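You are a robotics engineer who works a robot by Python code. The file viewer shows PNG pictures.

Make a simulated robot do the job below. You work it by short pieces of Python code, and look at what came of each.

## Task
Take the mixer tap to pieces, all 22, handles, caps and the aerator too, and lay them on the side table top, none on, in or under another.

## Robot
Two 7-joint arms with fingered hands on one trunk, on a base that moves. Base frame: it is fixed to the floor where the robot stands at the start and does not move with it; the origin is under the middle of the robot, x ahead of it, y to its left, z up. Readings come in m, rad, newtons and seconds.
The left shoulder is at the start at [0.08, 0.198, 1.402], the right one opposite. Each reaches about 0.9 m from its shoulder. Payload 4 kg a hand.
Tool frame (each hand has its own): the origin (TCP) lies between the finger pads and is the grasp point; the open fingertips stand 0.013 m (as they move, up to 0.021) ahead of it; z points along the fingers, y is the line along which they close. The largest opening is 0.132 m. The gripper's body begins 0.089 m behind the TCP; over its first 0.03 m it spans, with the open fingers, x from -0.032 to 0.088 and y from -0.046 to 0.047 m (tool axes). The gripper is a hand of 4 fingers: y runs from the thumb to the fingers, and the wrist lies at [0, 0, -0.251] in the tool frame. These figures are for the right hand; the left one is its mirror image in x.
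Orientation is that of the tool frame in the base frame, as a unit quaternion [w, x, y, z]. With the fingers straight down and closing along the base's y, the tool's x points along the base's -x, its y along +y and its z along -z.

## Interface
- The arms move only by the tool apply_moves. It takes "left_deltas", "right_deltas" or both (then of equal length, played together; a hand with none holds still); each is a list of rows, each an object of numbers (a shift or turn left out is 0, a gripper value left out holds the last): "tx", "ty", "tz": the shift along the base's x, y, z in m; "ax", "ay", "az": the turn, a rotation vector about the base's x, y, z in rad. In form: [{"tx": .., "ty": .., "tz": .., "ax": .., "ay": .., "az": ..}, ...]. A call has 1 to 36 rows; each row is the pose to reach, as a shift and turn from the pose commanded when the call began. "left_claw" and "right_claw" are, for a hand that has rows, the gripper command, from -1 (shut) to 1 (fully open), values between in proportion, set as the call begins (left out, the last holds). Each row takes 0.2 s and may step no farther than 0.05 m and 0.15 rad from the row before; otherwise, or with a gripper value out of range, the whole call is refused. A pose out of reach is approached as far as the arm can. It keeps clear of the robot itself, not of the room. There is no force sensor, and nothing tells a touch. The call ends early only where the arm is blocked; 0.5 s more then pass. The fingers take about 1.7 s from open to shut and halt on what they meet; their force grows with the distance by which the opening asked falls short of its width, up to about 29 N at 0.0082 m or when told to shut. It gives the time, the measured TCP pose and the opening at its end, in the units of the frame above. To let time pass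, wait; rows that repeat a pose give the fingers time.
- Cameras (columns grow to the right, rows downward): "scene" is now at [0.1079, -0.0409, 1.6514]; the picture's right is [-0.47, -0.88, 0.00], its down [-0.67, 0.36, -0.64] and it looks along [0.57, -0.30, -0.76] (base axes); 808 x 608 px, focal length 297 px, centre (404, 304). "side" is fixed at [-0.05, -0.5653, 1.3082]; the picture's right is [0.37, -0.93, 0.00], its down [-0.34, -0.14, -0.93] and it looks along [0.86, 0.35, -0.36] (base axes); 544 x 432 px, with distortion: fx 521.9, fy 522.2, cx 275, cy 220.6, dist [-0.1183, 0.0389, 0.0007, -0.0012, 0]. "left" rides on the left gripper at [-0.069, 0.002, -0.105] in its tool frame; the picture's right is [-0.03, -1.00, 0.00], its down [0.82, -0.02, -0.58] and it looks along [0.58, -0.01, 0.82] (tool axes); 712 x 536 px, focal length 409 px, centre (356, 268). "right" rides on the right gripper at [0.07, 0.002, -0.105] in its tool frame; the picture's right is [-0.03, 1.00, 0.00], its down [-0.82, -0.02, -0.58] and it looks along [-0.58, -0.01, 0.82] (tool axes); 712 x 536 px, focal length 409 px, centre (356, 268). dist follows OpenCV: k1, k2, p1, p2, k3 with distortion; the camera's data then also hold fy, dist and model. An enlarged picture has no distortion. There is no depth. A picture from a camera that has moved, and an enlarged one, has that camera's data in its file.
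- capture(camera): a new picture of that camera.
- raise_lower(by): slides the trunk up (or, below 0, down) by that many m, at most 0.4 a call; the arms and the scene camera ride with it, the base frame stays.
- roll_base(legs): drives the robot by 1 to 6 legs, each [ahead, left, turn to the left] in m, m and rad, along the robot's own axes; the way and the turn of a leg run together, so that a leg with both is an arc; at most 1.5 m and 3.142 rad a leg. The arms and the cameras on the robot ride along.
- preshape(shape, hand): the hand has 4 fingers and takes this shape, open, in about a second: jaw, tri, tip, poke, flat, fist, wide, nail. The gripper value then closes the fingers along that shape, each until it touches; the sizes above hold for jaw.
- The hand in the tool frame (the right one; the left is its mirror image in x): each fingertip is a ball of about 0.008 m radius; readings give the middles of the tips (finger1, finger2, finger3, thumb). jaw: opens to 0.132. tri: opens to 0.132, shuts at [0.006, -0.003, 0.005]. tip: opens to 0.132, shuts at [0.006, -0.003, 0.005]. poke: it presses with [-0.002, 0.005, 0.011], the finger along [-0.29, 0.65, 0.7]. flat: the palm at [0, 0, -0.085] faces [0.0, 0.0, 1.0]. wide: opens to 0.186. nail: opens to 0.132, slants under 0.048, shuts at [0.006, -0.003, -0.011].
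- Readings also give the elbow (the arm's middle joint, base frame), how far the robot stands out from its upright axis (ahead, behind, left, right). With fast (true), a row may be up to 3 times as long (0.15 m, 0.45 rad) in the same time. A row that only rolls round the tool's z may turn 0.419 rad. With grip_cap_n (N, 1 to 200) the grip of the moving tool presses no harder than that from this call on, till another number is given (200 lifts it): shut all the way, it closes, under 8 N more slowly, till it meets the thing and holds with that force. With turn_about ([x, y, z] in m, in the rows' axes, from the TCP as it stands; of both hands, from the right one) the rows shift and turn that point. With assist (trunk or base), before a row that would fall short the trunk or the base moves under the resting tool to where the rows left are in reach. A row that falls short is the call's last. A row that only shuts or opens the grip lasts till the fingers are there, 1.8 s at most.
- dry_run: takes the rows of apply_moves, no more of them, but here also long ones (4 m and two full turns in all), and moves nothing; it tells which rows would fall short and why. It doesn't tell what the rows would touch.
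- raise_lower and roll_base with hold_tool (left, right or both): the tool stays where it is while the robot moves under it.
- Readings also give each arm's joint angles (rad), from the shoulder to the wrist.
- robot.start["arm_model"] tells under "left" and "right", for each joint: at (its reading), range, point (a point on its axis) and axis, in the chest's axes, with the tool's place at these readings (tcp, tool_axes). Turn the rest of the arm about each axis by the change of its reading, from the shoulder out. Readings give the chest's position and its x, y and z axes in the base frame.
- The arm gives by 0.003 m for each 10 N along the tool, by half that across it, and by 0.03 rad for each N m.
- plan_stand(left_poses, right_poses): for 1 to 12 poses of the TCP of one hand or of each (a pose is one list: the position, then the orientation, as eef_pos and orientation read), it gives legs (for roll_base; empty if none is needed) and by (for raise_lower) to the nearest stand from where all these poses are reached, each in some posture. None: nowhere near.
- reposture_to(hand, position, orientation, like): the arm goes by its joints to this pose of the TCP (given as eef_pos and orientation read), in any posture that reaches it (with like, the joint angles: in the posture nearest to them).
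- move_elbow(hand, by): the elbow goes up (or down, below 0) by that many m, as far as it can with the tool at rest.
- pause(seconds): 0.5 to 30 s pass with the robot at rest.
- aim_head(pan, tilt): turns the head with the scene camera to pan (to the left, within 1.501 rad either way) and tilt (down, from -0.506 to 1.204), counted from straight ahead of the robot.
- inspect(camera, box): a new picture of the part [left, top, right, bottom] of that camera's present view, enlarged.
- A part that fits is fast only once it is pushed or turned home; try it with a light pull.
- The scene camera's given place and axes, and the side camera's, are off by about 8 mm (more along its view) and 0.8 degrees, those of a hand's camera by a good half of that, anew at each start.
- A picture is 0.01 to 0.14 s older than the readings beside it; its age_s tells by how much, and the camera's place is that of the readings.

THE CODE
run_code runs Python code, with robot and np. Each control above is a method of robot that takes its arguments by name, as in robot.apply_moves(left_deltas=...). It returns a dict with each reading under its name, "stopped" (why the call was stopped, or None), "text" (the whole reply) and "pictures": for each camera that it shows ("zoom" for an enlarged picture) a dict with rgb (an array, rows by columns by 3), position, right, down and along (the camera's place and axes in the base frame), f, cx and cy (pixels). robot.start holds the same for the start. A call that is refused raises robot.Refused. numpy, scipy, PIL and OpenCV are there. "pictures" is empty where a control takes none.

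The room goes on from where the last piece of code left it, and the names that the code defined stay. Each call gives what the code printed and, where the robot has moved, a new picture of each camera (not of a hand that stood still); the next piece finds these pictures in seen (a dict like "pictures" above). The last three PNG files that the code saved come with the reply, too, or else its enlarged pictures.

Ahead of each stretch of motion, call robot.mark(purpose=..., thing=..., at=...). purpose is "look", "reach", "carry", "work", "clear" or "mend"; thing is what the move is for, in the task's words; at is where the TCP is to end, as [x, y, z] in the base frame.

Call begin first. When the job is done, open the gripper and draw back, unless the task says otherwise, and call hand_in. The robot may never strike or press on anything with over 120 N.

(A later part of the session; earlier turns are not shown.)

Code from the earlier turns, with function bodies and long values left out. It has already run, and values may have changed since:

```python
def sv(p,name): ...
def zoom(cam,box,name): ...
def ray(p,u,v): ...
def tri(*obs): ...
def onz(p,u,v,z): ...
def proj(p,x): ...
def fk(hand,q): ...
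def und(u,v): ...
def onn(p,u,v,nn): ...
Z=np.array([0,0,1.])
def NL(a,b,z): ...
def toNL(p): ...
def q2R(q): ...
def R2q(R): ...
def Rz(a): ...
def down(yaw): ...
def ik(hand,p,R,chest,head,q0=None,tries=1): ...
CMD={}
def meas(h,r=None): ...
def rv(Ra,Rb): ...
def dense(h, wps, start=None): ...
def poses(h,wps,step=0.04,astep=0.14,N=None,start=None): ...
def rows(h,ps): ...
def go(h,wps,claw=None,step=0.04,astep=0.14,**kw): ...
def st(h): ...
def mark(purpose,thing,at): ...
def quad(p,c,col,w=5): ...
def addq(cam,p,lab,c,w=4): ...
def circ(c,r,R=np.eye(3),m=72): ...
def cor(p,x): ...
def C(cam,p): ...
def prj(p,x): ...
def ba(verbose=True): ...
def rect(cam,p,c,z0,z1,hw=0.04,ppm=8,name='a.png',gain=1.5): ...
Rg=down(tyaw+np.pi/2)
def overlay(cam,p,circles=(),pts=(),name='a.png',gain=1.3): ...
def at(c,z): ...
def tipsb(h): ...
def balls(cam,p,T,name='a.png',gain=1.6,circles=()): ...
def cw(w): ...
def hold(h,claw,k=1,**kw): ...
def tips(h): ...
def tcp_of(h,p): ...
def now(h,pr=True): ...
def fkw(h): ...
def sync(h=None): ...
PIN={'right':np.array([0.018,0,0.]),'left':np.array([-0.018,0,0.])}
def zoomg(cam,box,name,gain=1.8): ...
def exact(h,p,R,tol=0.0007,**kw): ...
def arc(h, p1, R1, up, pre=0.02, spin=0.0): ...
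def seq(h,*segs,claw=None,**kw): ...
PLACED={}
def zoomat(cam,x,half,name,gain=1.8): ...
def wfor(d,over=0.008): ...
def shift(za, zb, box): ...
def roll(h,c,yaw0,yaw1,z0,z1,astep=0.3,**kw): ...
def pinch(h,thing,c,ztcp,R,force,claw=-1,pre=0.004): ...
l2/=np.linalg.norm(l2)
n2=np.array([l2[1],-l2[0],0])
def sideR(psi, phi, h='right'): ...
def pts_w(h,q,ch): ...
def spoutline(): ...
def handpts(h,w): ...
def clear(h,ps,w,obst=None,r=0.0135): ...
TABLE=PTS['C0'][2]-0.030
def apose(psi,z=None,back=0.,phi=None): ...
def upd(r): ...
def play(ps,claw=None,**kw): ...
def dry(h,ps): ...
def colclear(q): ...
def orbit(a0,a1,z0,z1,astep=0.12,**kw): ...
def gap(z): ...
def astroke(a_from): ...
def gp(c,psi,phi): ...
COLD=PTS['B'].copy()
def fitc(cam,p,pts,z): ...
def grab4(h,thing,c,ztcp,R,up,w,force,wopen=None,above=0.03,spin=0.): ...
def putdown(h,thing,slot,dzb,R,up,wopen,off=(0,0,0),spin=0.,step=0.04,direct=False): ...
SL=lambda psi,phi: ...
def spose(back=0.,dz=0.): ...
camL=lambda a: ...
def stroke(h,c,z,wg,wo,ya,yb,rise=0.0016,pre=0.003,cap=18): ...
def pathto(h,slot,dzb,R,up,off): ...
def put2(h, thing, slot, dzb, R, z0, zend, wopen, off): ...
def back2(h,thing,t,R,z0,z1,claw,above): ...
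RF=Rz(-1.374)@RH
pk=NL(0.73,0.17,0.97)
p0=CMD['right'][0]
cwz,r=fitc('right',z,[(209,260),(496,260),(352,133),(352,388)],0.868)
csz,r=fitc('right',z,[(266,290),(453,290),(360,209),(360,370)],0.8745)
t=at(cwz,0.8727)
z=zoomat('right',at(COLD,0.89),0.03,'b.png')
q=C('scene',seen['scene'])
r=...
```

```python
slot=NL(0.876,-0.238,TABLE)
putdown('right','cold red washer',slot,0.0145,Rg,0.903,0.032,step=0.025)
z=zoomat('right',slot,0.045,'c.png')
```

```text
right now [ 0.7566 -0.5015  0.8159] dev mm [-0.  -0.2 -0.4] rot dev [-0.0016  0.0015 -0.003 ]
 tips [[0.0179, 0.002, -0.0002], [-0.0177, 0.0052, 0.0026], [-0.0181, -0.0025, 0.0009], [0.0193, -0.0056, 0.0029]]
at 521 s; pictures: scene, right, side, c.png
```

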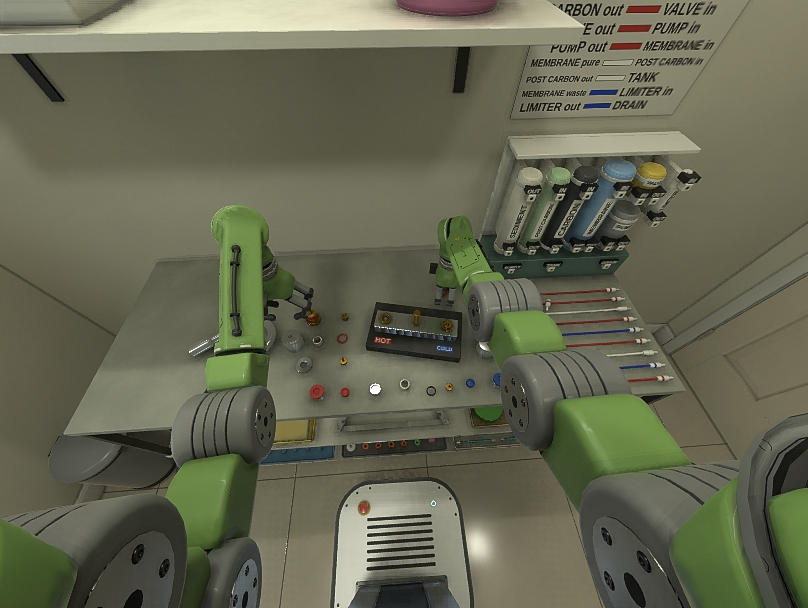

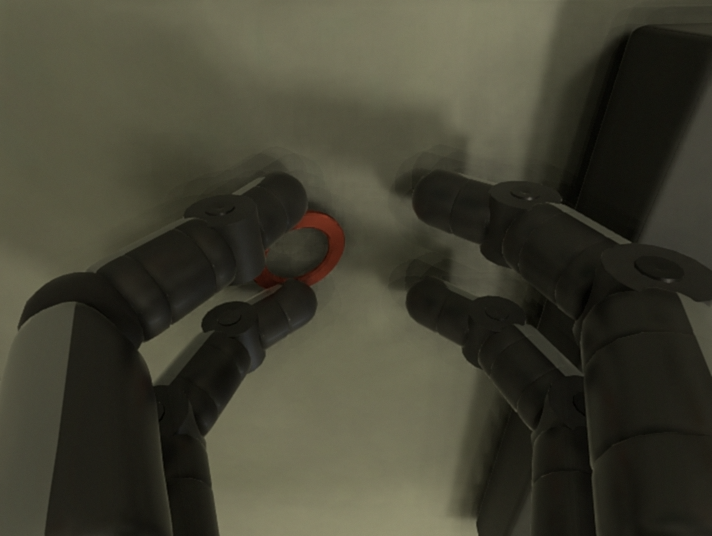

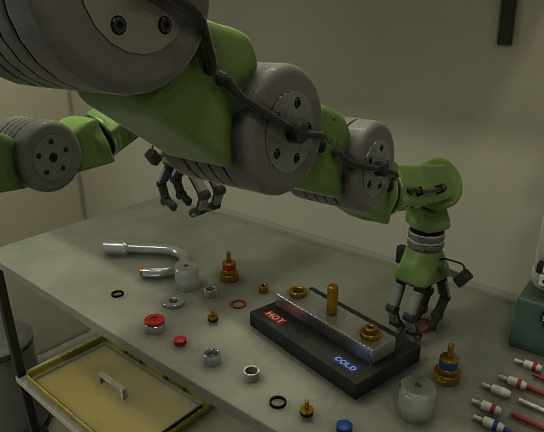

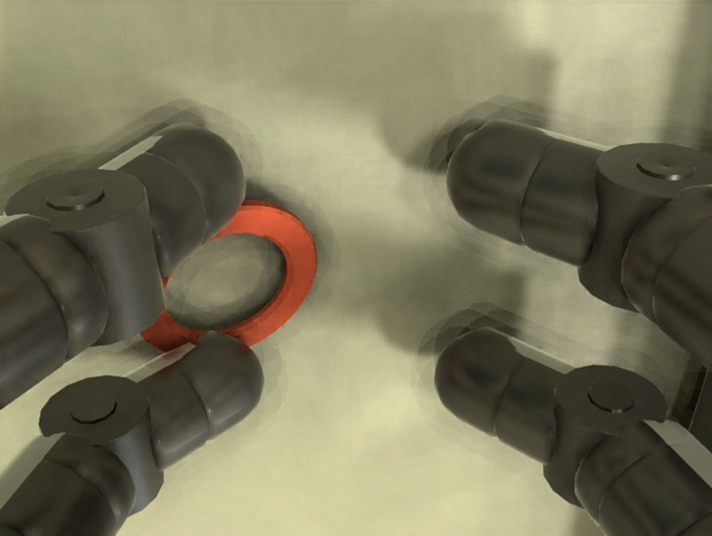

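```python
zs=zoomat('side',at(slot,TABLE+0.01)+n2*0.015,0.04,'a.png',2.0);tips('right')
```

```text
tips [[0.0176, 0.0177, 0.002], [-0.0183, 0.0184, 0.0037], [-0.0186, -0.0221, 0.0044], [0.0194, -0.0216, 0.0045]]
at 521 s; pictures: a.png
```

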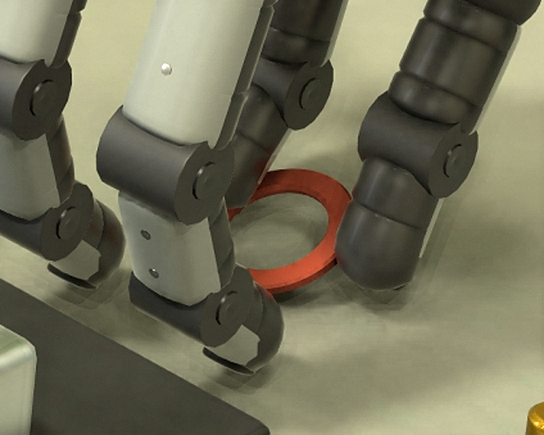

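```python
r=robot.capture(camera='right');print(r['text'][:600]);print(r.keys())
sync('right');p0=CMD['right'][0];print(toNL(p0))
for d in (0.006,0.012):
    print(d,dry('right',[(p0+n2*d,Rg)]))
z=zoomat('right',at(slot,TABLE+0.005)+n2*0.02,0.03,'c.png')
```

```text
taken
dict_keys(['stopped', 'text', 'taken', 'pictures'])
[ 0.8753 -0.24    0.8159]
0.006 every row is in reach
0.012 right hand would fall short: row 1 (row 1: the arm is stretched; short by 0.008 m and 0.0 rad; the last pose is in reach with the trunk moved by -0.05 m; with assist the robot looks for a place from which the rows are in reach)
at 521 s; pictures: scene, side, c.png
```

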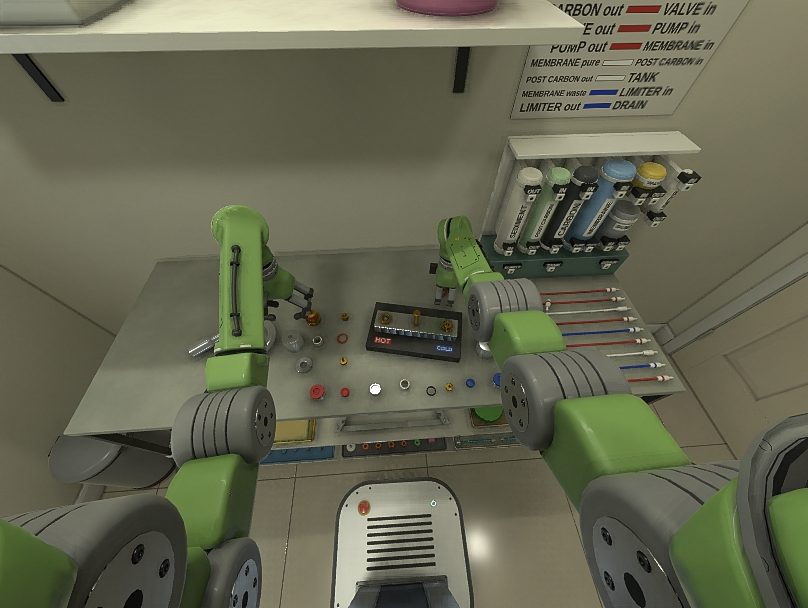

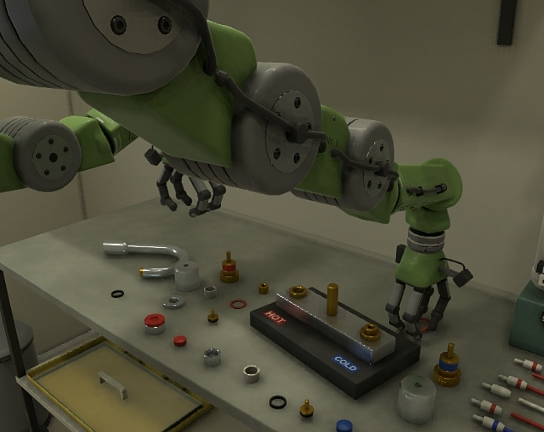

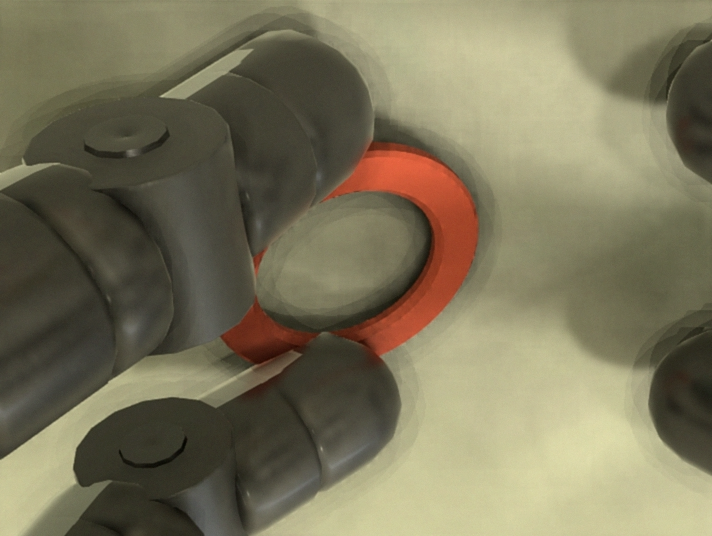

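```python
from scipy.optimize import least_squares
obs=[(C('right',z),[(380,143),(450,165),(479,225),(455,295),(385,355),(260,365),(222,340)]),(C('side',zs),[(290,168),(335,180),(352,198),(335,262),(280,293),(228,210)])]
def circ(x):
    c=x[:3];nn=np.array([x[3],x[4],1.]);nn/=np.linalg.norm(nn);a=np.cross(nn,[1,0,0]);a/=np.linalg.norm(a);b=np.cross(nn,a)
    th=np.linspace(0,2*np.pi,720);return c+0.0162*(np.outer(np.cos(th),a)+np.outer(np.sin(th),b)),nn
def res(x):
    P,_=circ(x);o=[]
    for q,pts in obs:
        d=P-q['position'];U=np.c_[q['cx']+q['f']*(d@q['right'])/(d@q['along']),q['cy']+q['f']*(d@q['down'])/(d@q['along'])]
        for u in pts:o.append(np.min(np.linalg.norm(U-u,axis=1)))
    return np.array(o)
best=None
for a,b in [(0,0),(-.4,0),(0,-.4),(-.4,-.4),(.3,.3)]:
    s=least_squares(res,np.r_[at(slot,TABLE+0.008)+n2*0.02,a,b],x_scale=[.01,.01,.01,1,1],diff_step=None)
    if best is None or s.cost<best.cost:best=s
P,nn=circ(best.x);print(best.cost,best.x,nn,'tool coords',Rg.T@(best.x[:3]-p0),Rg.T@nn,'z range',P[:,2].min(),P[:,2].max())
print('lowest',Rg.T@(P[P[:,2].argmin()]-p0),'highest',Rg.T@(P[P[:,2].argmax()]-p0))
```

```text
106.00334669210562 [ 0.77600068 -0.50951079  0.80555532 -0.340052    0.45117034] [-0.29606812  0.39281391  0.87065544] tool coords [-0.00278269 -0.02094969  0.01038137] [-0.19578012  0.45125298 -0.87065544] z range 0.7975867089235451 0.8135239910024946
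lowest [-0.00845558 -0.00803615  0.01834998] highest [ 0.00282531 -0.0338915   0.0024127 ]
at 521 s; pictures: none, as the robot has not moved
```

```python
mark('clear','cold red washer',p0+Z*0.016)
play({'right':[(p0+Z*d,Rg) for d in (0.003,0.007,0.011,0.016)]},{'right':cw(0.037)});now('right');tips('right')
z=zoomat('right',at(slot,TABLE+0.005)+n2*0.015,0.04,'c.png')
zs=zoomat('side',at(slot,TABLE+0.01)+n2*0.015,0.04,'a.png',2.0)
```

```text
right now [ 0.7562 -0.5001  0.8342] dev mm [-0.2  1.5  2.2] rot dev [-0.002   0.0002  0.    ]
 tips [[0.0182, 0.0262, 0.0048], [-0.0177, 0.0258, 0.0049], [-0.0183, -0.0285, 0.005], [0.0192, -0.0276, 0.006]]
at 522 s; pictures: scene, right, side, c.png, a.png
```

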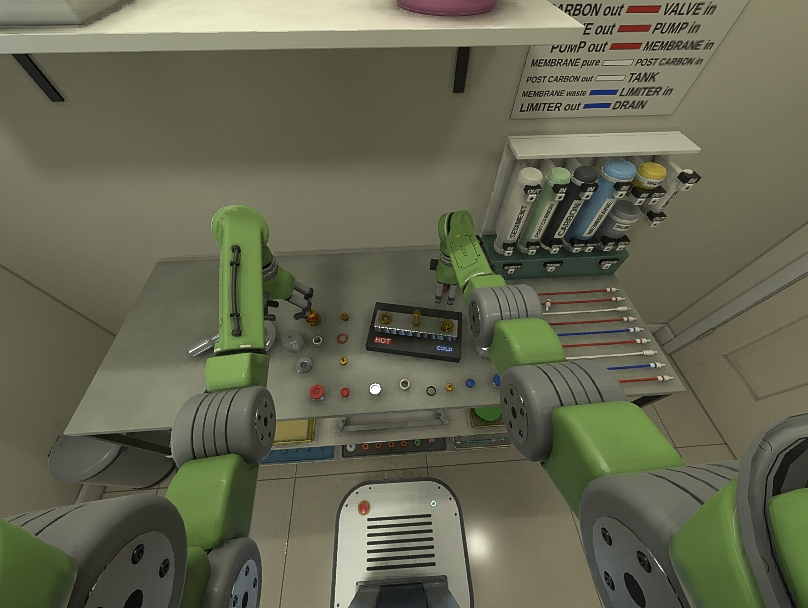

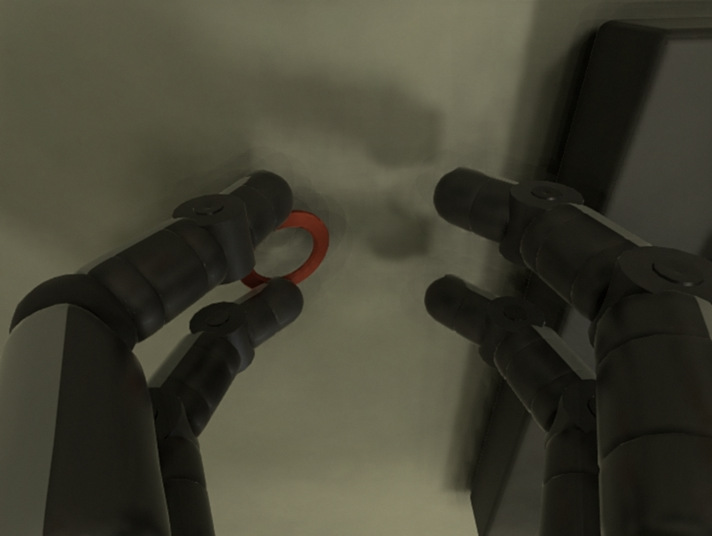

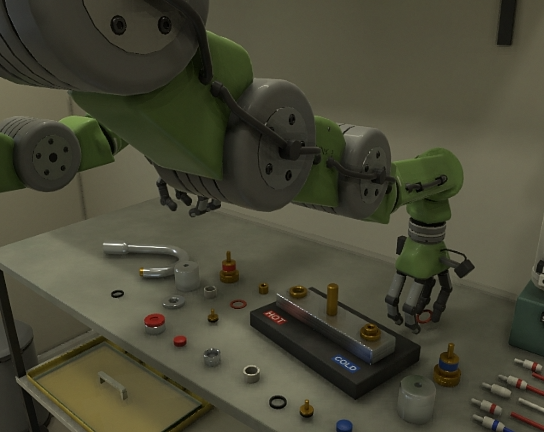

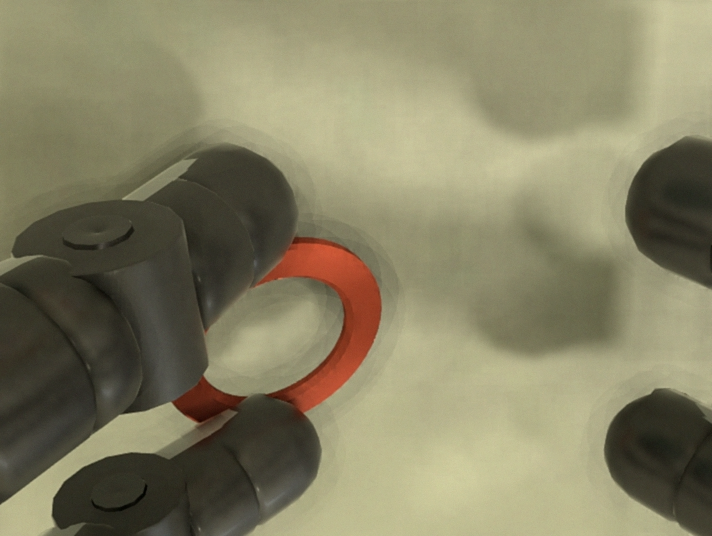

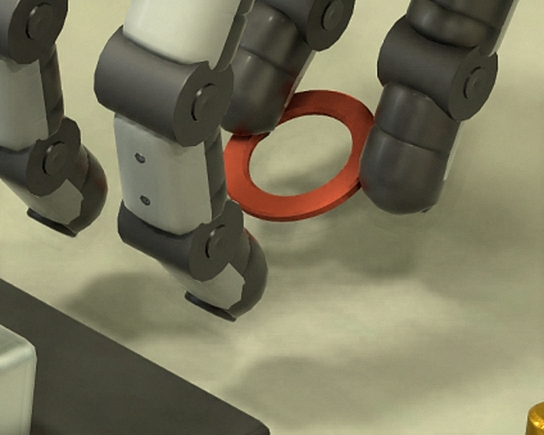

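```python
sync('right');p1=CMD['right'][0]
pl=at(p0,TABLE+0.0125)
mark('mend','cold red washer',pl+l2*0.005)
go('right',[(pl+Z*0.004,Rg)],step=0.008);sync('right');go('right',[(pl,Rg)],step=0.002);now('right');tips('right')
zs=zoomat('side',at(slot,TABLE+0.008)+n2*0.02,0.035,'c.png',2.0)
go('right',[(pl+l2*0.006,Rg)],step=0.002);now('right');tips('right')
z=zoomat('right',at(slot,TABLE+0.005)+n2*0.02,0.035,'b.png')
zs=zoomat('side',at(slot,TABLE+0.008)+n2*0.02,0.035,'a.png',2.0)
```

```text
right now [ 0.7578 -0.5027  0.816 ] dev mm [ 1.4 -1.1  1.8] rot dev [-0.0015 -0.0028 -0.0021]
 tips [[0.0177, 0.0247, 0.0056], [-0.0177, 0.0249, 0.0051], [-0.0176, -0.0242, 0.0054], [0.0191, -0.025, 0.0052]]
right now [ 0.7587 -0.4971  0.8142] dev mm [-0.7 -0.7  0. ] rot dev [0.0075 0.0006 0.0048]
 tips [[0.0184, 0.0263, 0.0047], [-0.017, 0.0266, 0.0048], [-0.0175, -0.0259, 0.0051], [0.0196, -0.028, 0.0053]]
at 525 s; pictures: scene, right, side, c.png, b.png, a.png
```

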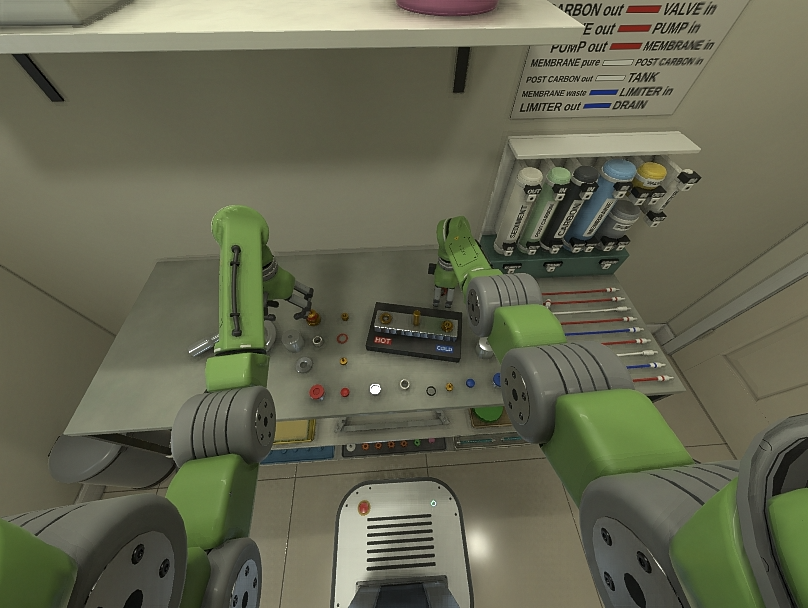

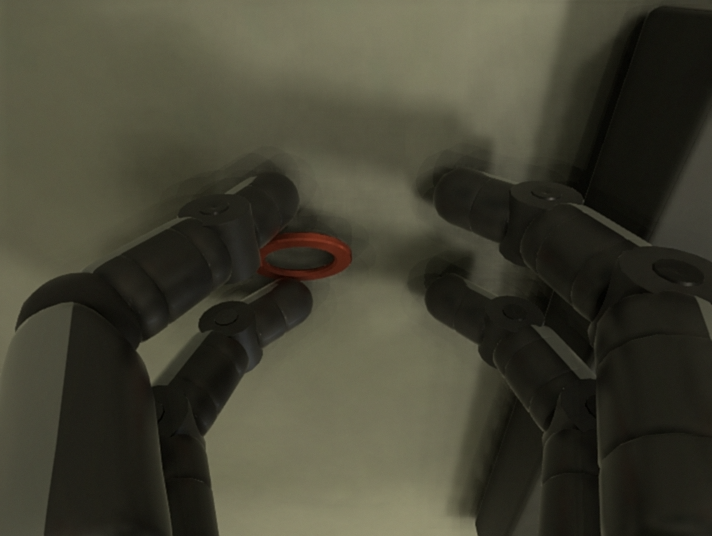

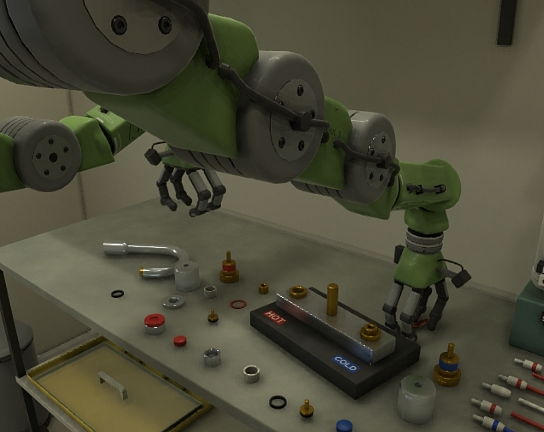

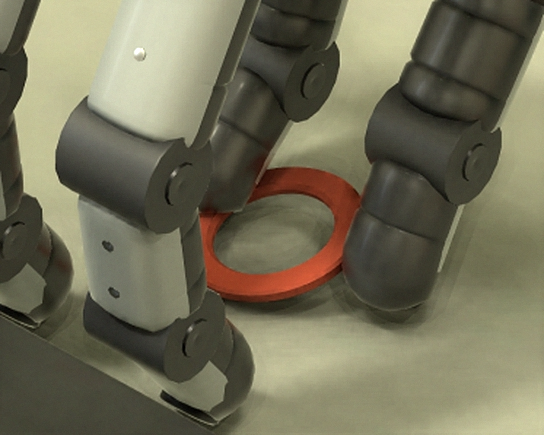

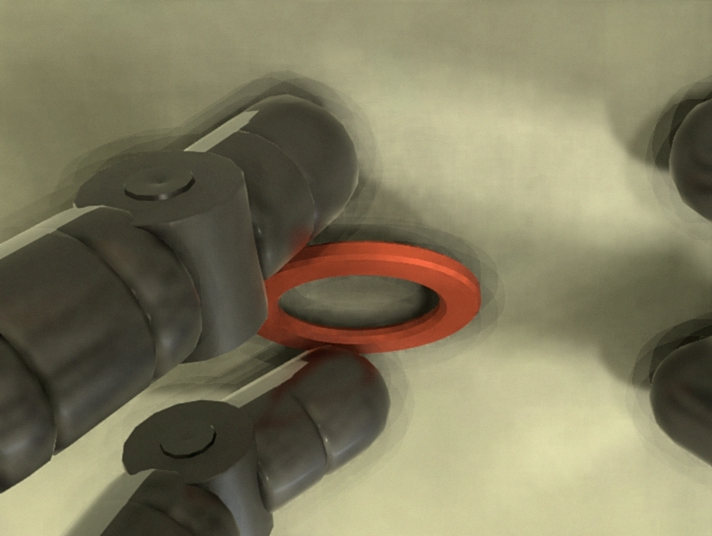

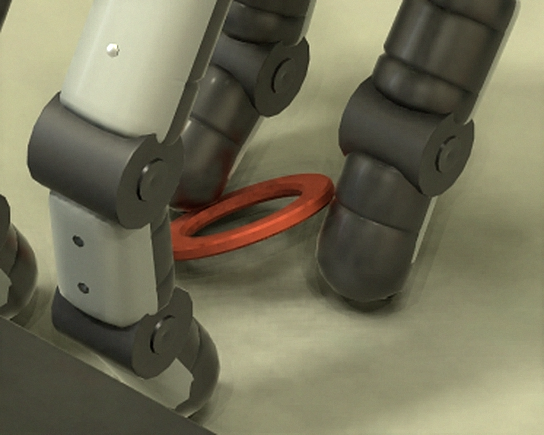

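```python
sync('right');p1=CMD['right'][0]
tt=p1+n2*0.004+Z*0.003-l2*0.002
mark('mend','cold red washer',tt)
print(dry('right',[(tt,Rg)]))
play({'right':[((p1+tt)/2,Rg),(tt,Rg)]},{'right':cw(0.050)});now('right');tips('right')
z=zoomat('right',at(slot,TABLE+0.005)+n2*0.02,0.035,'b.png')
zs=zoomat('side',at(slot,TABLE+0.008)+n2*0.02,0.035,'a.png',2.0)
```

```text
every row is in reach
right now [ 0.7616 -0.5017  0.8173] dev mm [ 0.4 -0.9  0. ] rot dev [-0.0026 -0.0034 -0.0019]
 tips [[0.0189, 0.0329, 0.0055], [-0.0188, 0.033, 0.0045], [-0.0178, -0.0329, 0.0052], [0.0192, -0.0333, 0.0047]]
at 526 s; pictures: scene, right, side, b.png, a.png
```

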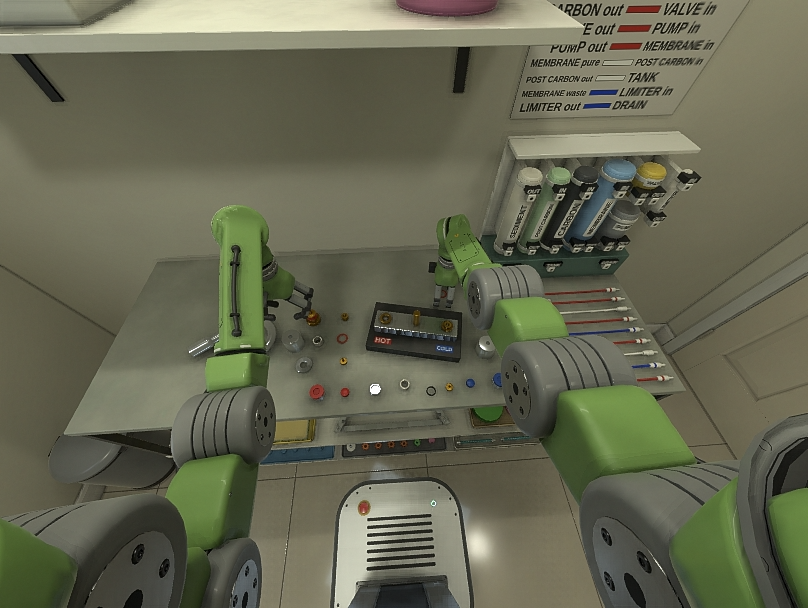

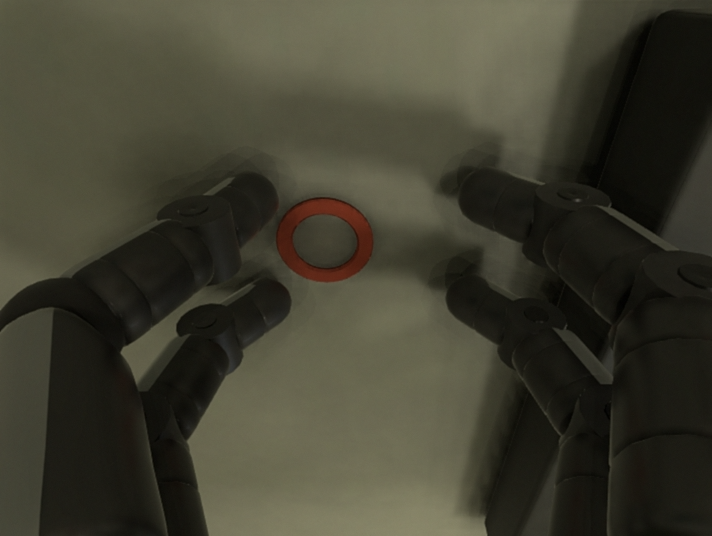

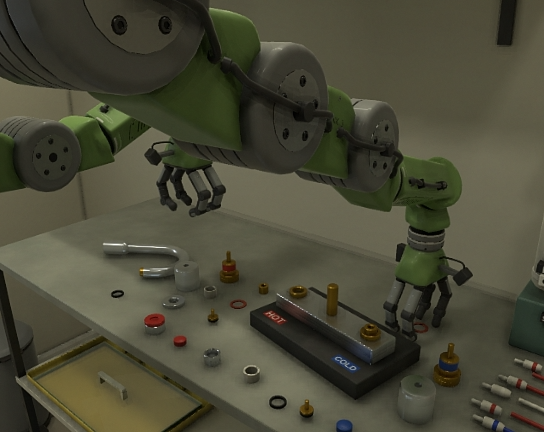

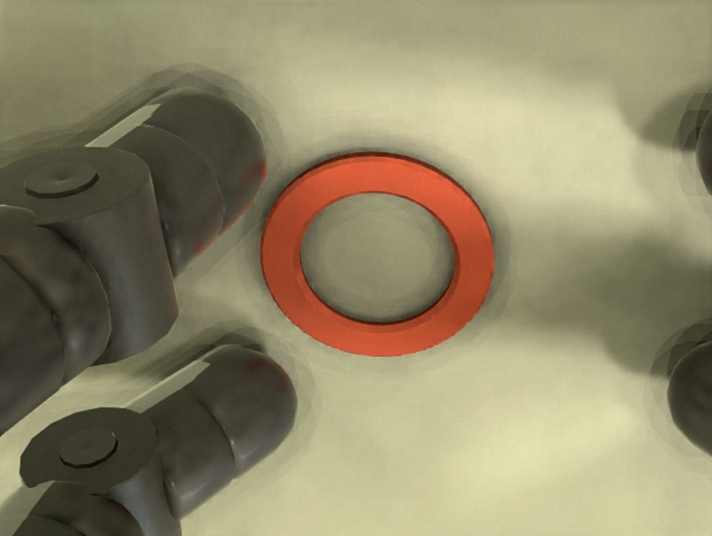

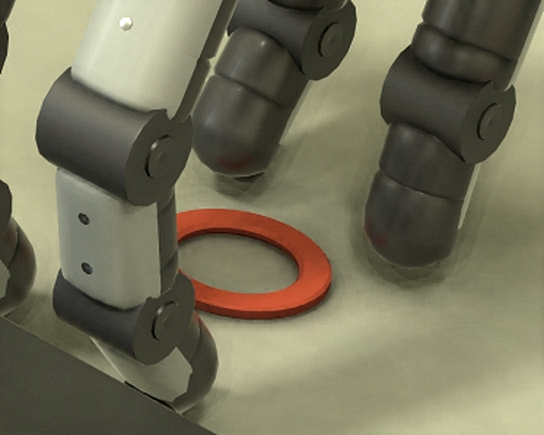

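```python
c_,r=fitc('right',z,[(262,255),(494,255),(378,153),(378,356)],TABLE+0.003);PLACED['cold red washer']=at(c_,TABLE);print(toNL(c_),r)
sync('right');p1=CMD['right'][0]
t=at(csz,0.8812)-Rg@PIN['right']
mark('clear','cold red washer',p1+Z*0.03)
go('right',[(p1+Z*0.03,Rg)],step=0.016)
mark('reach','cold seat',t)
go('right',arc('right',t+Z*0.014,Rg,0.915),step=0.03,claw=cw(0.032));now('right')
z=zoomat('right',at(COLD,0.872),0.028,'b.png')
```

```text
[ 0.8929 -0.2411  0.8047] 0.015563964140266532
right now [ 0.6369 -0.4263  0.8946] dev mm [-0.8  1.7 -0.6] rot dev [-0.0011  0.0036 -0.0039]
at 529 s; pictures: scene, right, side, b.png
```

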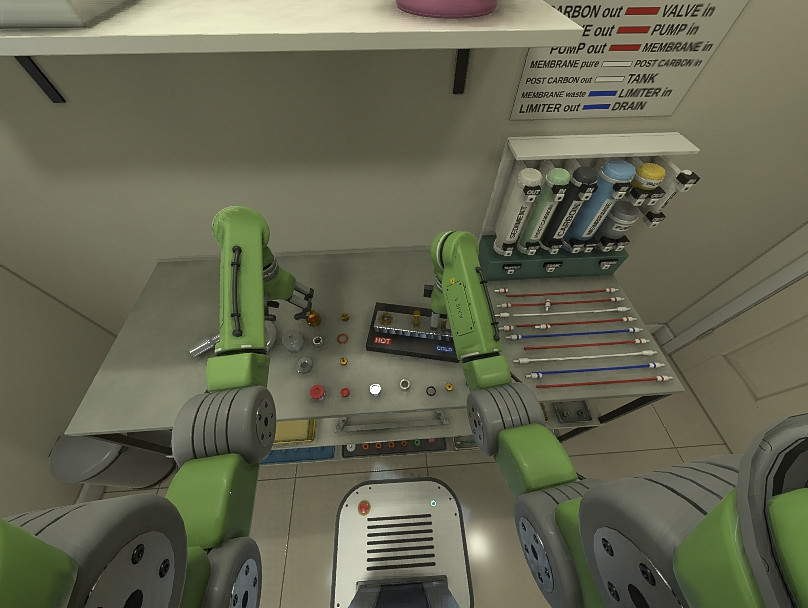

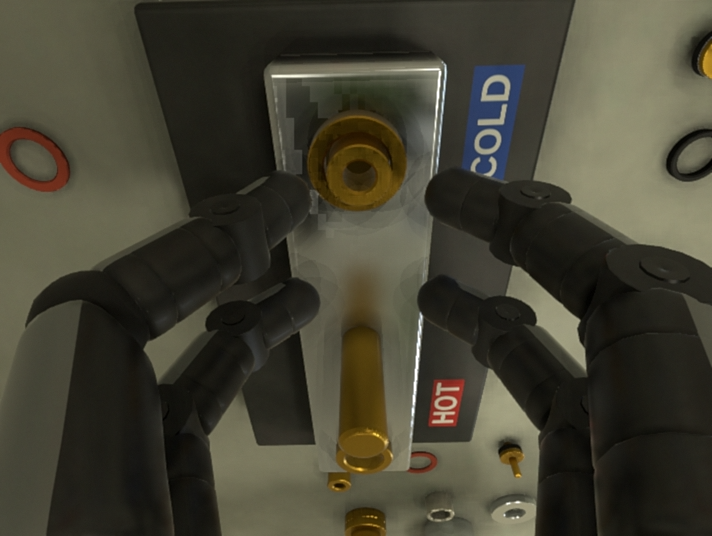

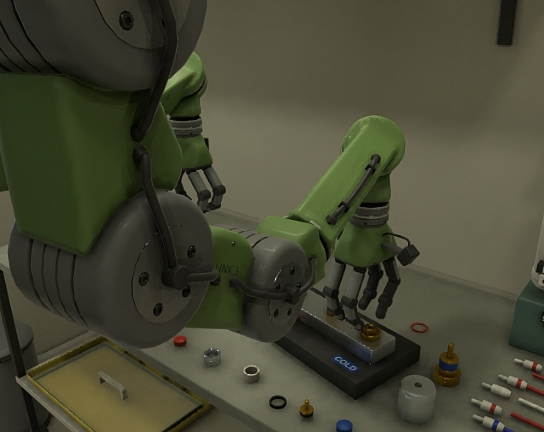

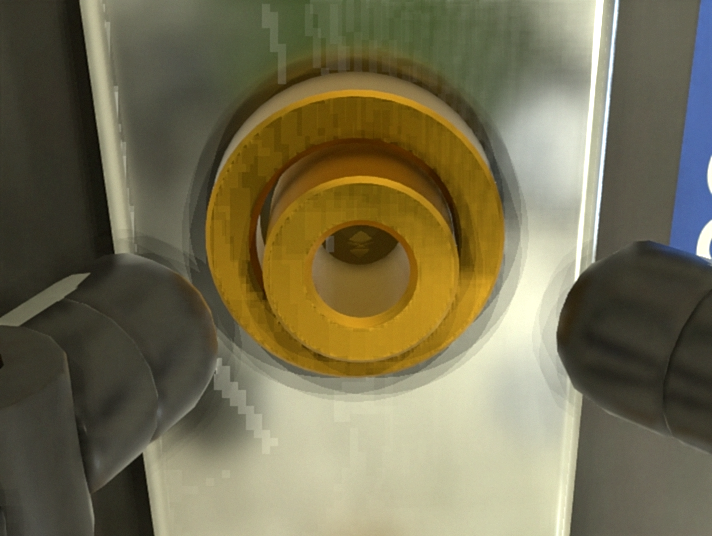

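```python
cs,r=fitc('right',z,[(263,270),(459,270),(361,176),(361,362)],0.8745);print(cs,r,cs-csz)
t=at(cs,0.8808)-Rg@PIN['right']
sync('right');go('right',[(t+Z*0.004,Rg)],step=0.008,claw=cw(0.027));sync('right');go('right',[(t,Rg)]);pn,_=now('right')
if abs(pn[2]-0.8810)>0.0011:
    go('right',[(t-(pn-at(t,0.8810)),Rg)]);now('right')
hold('right',-1,k=2,grip_cap_n=10);now('right');tips('right')
z=zoomat('right',at(COLD,0.874),0.028,'b.png')
zs=zoomat('side',at(COLD,0.872),0.028,'a.png')
```

```text
[ 0.62873725 -0.44359214  0.8745    ] 0.010018858758226489 [-0.00013529  0.00012269  0.        ]
right now [ 0.6375 -0.4292  0.8813] dev mm [-0.1 -1.2  0.5] rot dev [ 0.0081  0.0038 -0.0041]
right now [ 0.6374 -0.429   0.8813] dev mm [-0.2 -1.   0.5] rot dev [ 0.0081  0.0036 -0.0037]
 tips [[0.0178, 0.0158, 0.0058], [-0.0181, 0.0065, 0.0057], [-0.0182, -0.0062, 0.0067], [0.0178, -0.019, 0.0047]]
at 532 s; pictures: scene, right, side, b.png, a.png
```

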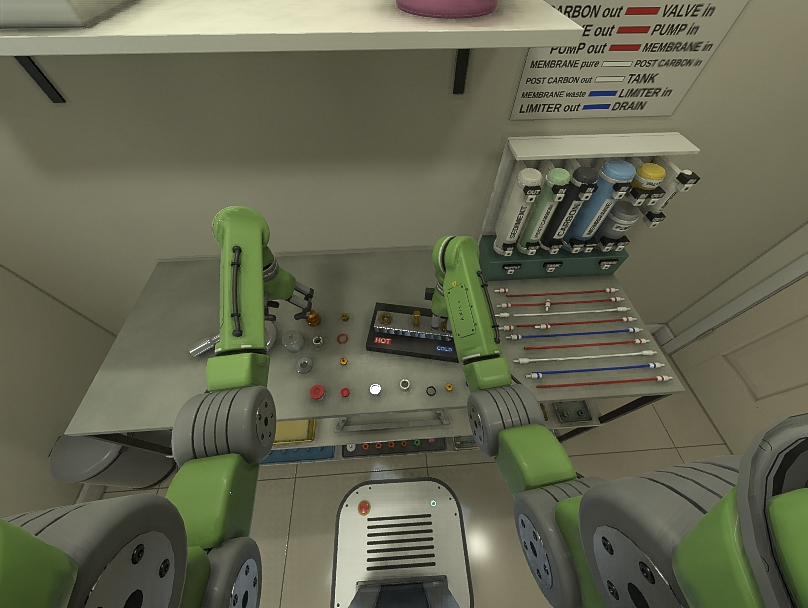

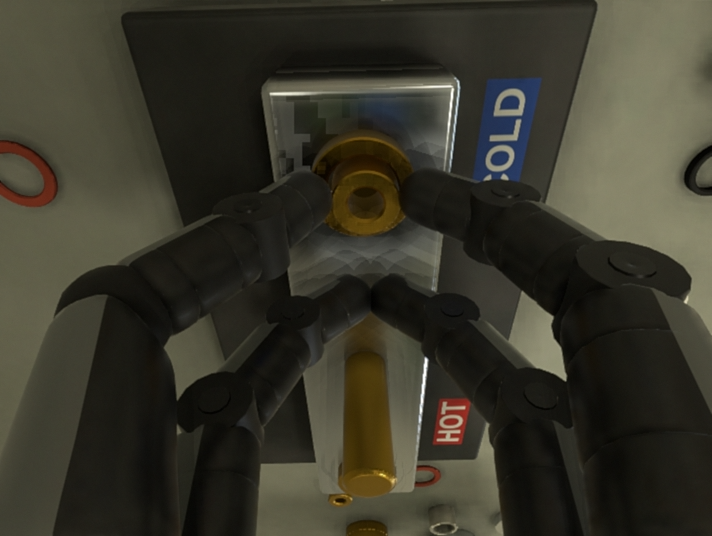

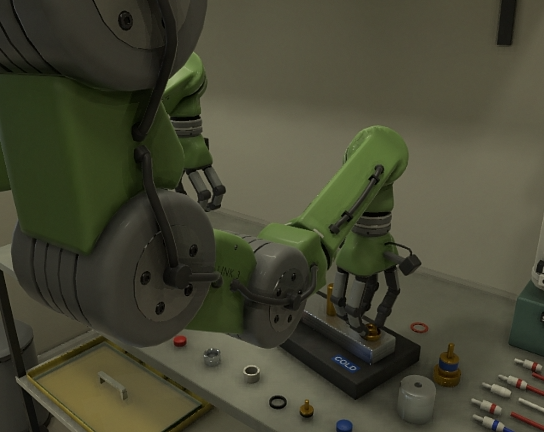

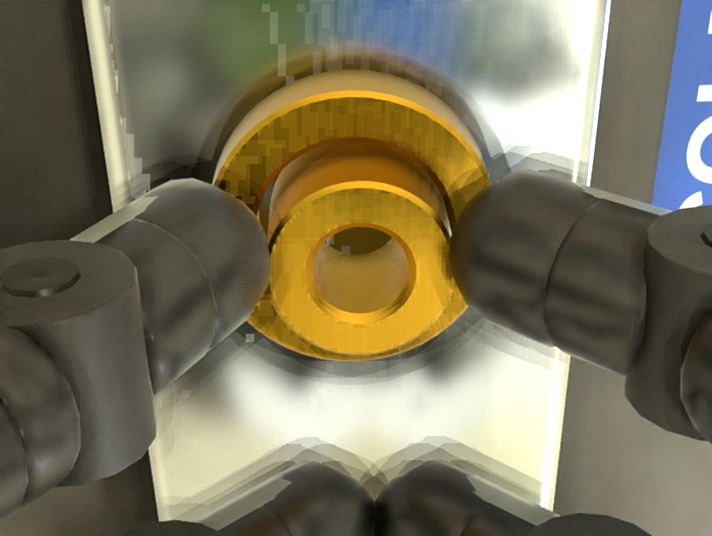

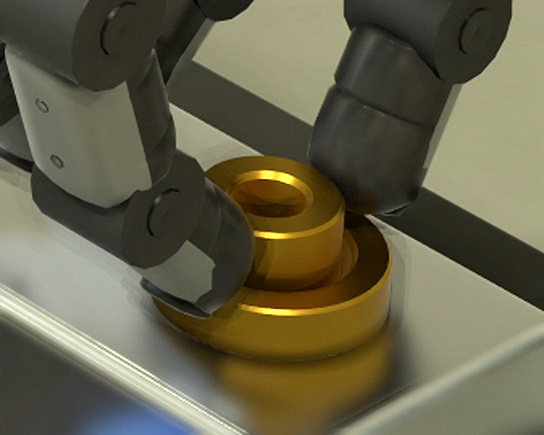

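```python
mark('work','cold seat',t+Z*0.03)
play({'right':[(t+Z*d,Rg) for d in (0.0008,0.0016,0.003,0.005,0.009,0.015,0.022,0.03)]})
now('right');tips('right')
z=zoomat('right',at(COLD,0.885),0.035,'b.png')
zs=zoomat('side',at(COLD,0.882),0.035,'a.png')
for s in [(0.868,-0.298)]:
    tgt,ps=pathto('right',NL(*s,TABLE),0.023,Rg,0.915,PIN['right'])
    print(s,len(ps),dry('right',ps))
```

```text
right now [ 0.6376 -0.4294  0.9123] dev mm [-0.  -1.5  1.5] rot dev [ 0.0079  0.0018 -0.005 ]
 tips [[0.0182, 0.0122, 0.0048], [-0.0182, 0.0075, 0.0049], [-0.018, -0.0037, 0.0057], [0.0188, -0.0126, 0.0039]]
(0.868, -0.298) 6 every row is in reach
at 534 s; pictures: scene, right, side, b.png, a.png
```

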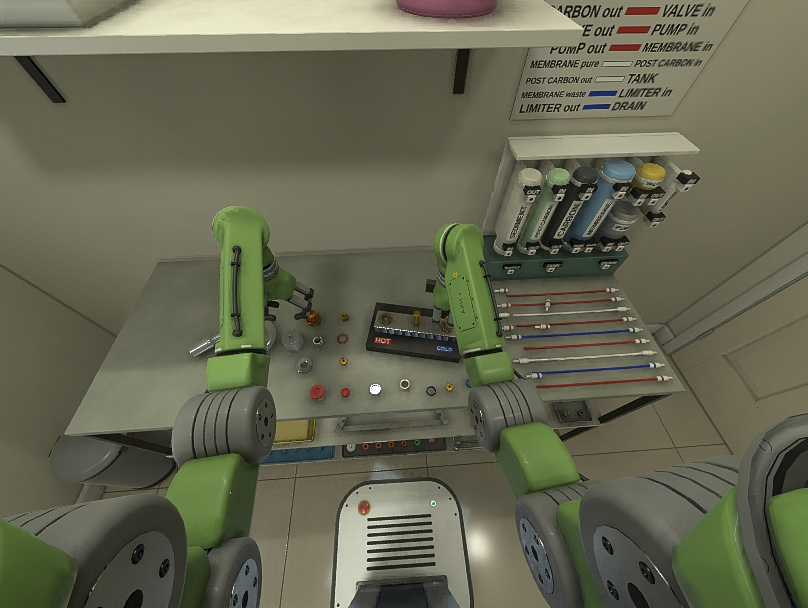

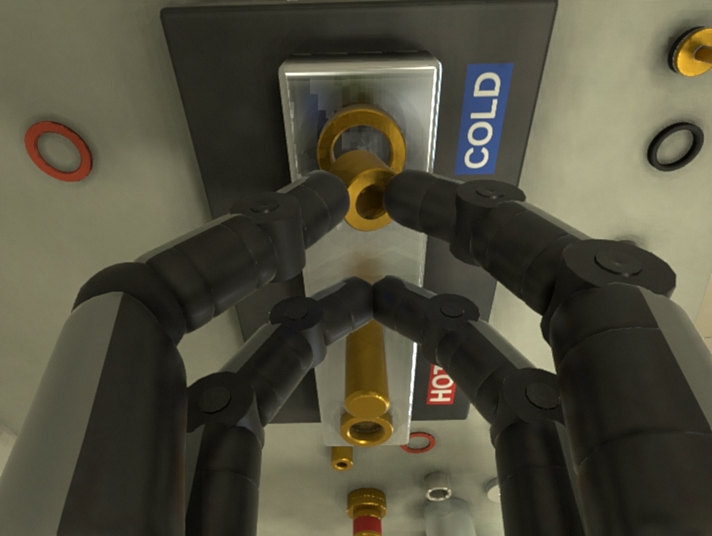

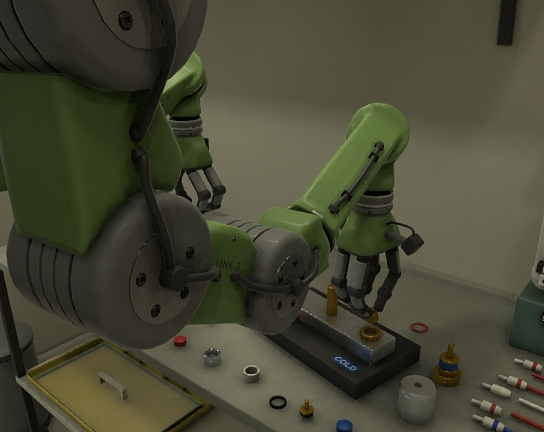

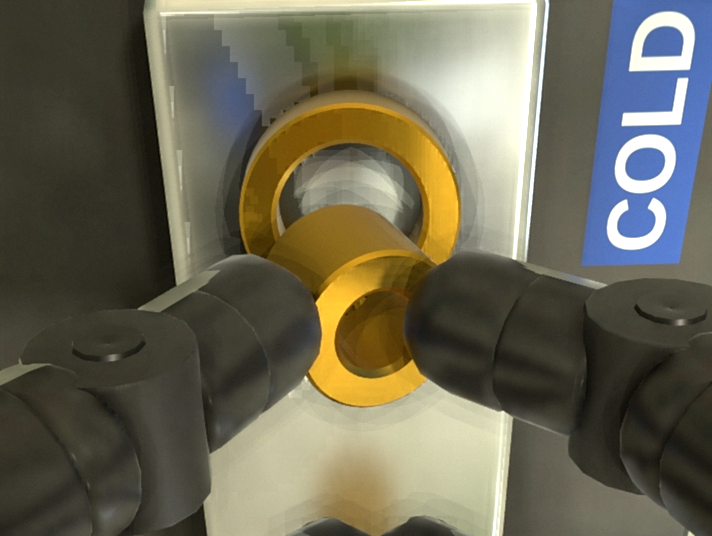

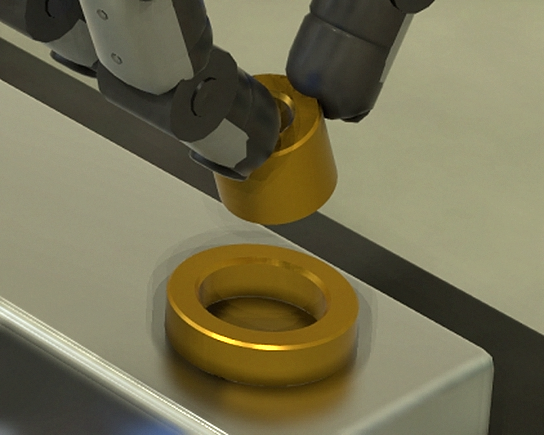

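```python
slot=NL(0.866,-0.298,TABLE);PLACED['cold seat']=slot
tgt=at(slot,TABLE+0.0245)-Rg@PIN['right'];tgt[2]=TABLE+0.0245
mark('carry','cold seat',tgt)
seq('right',(arc('right',tgt+Z*0.02,Rg,0.911),0.028),([(tgt+Z*0.004,Rg),(tgt,Rg)],0.007),grip_cap_n=7)
now('right');tips('right')
z=zoomat('right',at(slot,TABLE+0.01),0.035,'b.png')
zs=zoomat('side',at(slot,TABLE+0.012),0.035,'a.png',2.0)
```

```text
right now [ 0.7385 -0.5395  0.8274] dev mm [ 0.2 -1.3  1.1] rot dev [ 0.0055 -0.0034 -0.0019]
 tips [[0.0182, 0.0122, 0.0048], [-0.0182, 0.0075, 0.0049], [-0.018, -0.0037, 0.0057], [0.019, -0.0128, 0.0042]]
at 537 s; pictures: scene, right, side, b.png, a.png
```

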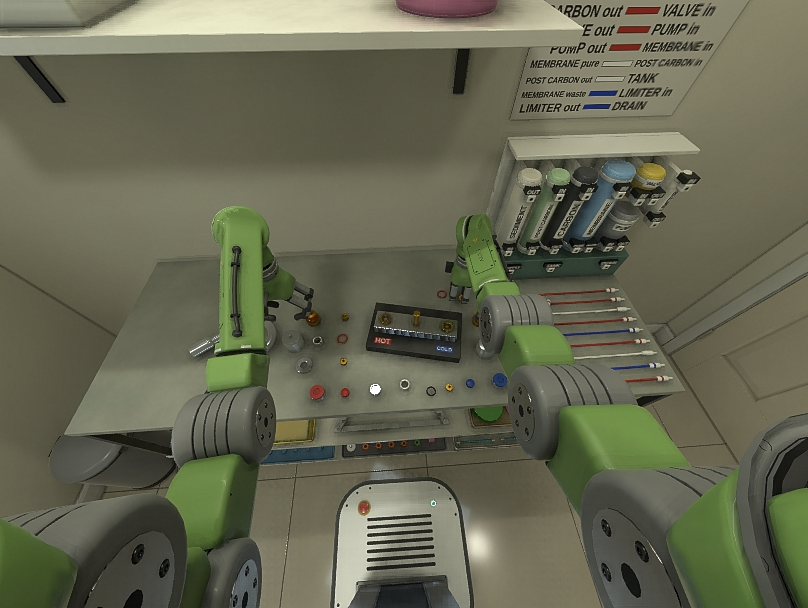

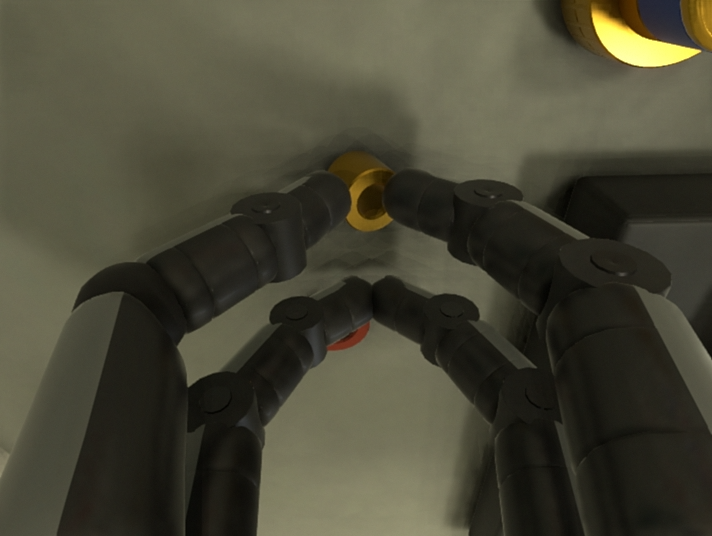

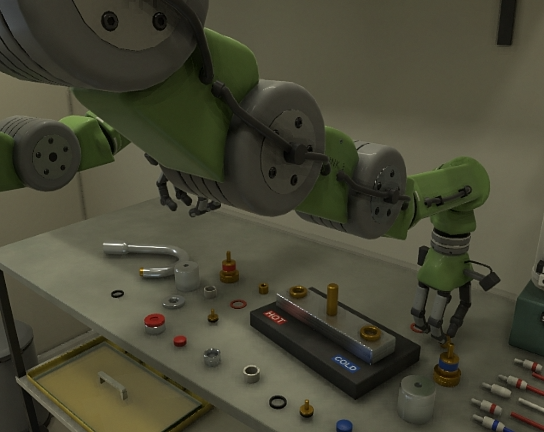

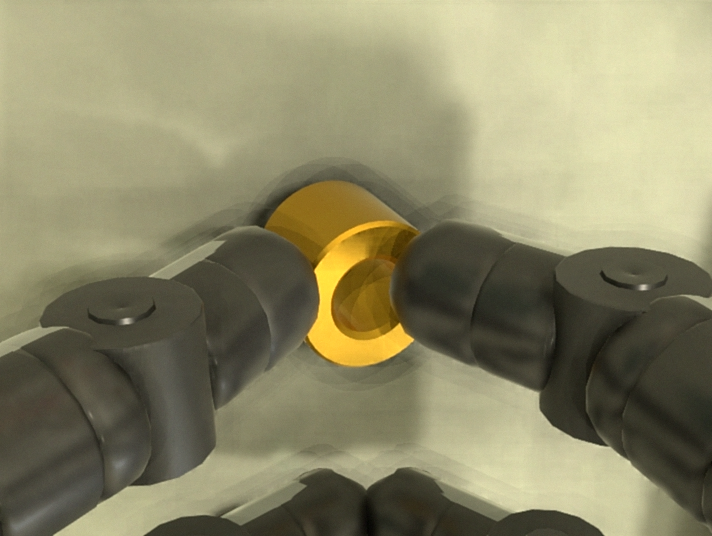

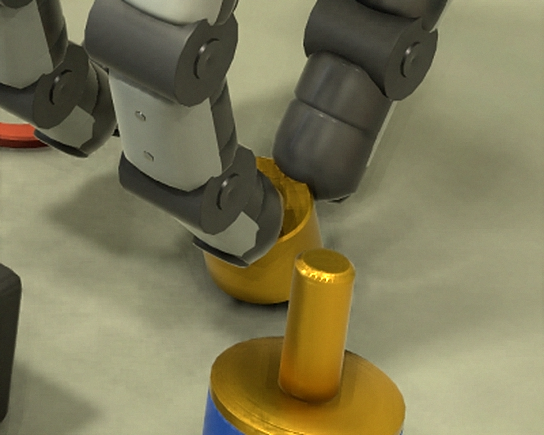

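```python
mark('clear','cold seat',at(tgt,0.92))
hold('right',cw(0.038));sync('right');p1=CMD['right'][0]
z=zoomat('right',at(slot,TABLE+0.01),0.035,'b.png')
go('right',[(at(p1,0.90),Rg)],step=0.02);now('right')
zs=zoomat('side',at(slot,TABLE+0.012),0.06,'a.png',2.0)
```

```text
right now [ 0.7378 -0.5383  0.8993] dev mm [-0.7  1.1 -0.7] rot dev [-0.0033  0.0023 -0.0044]
at 540 s; pictures: scene, right, side, b.png, a.png
```

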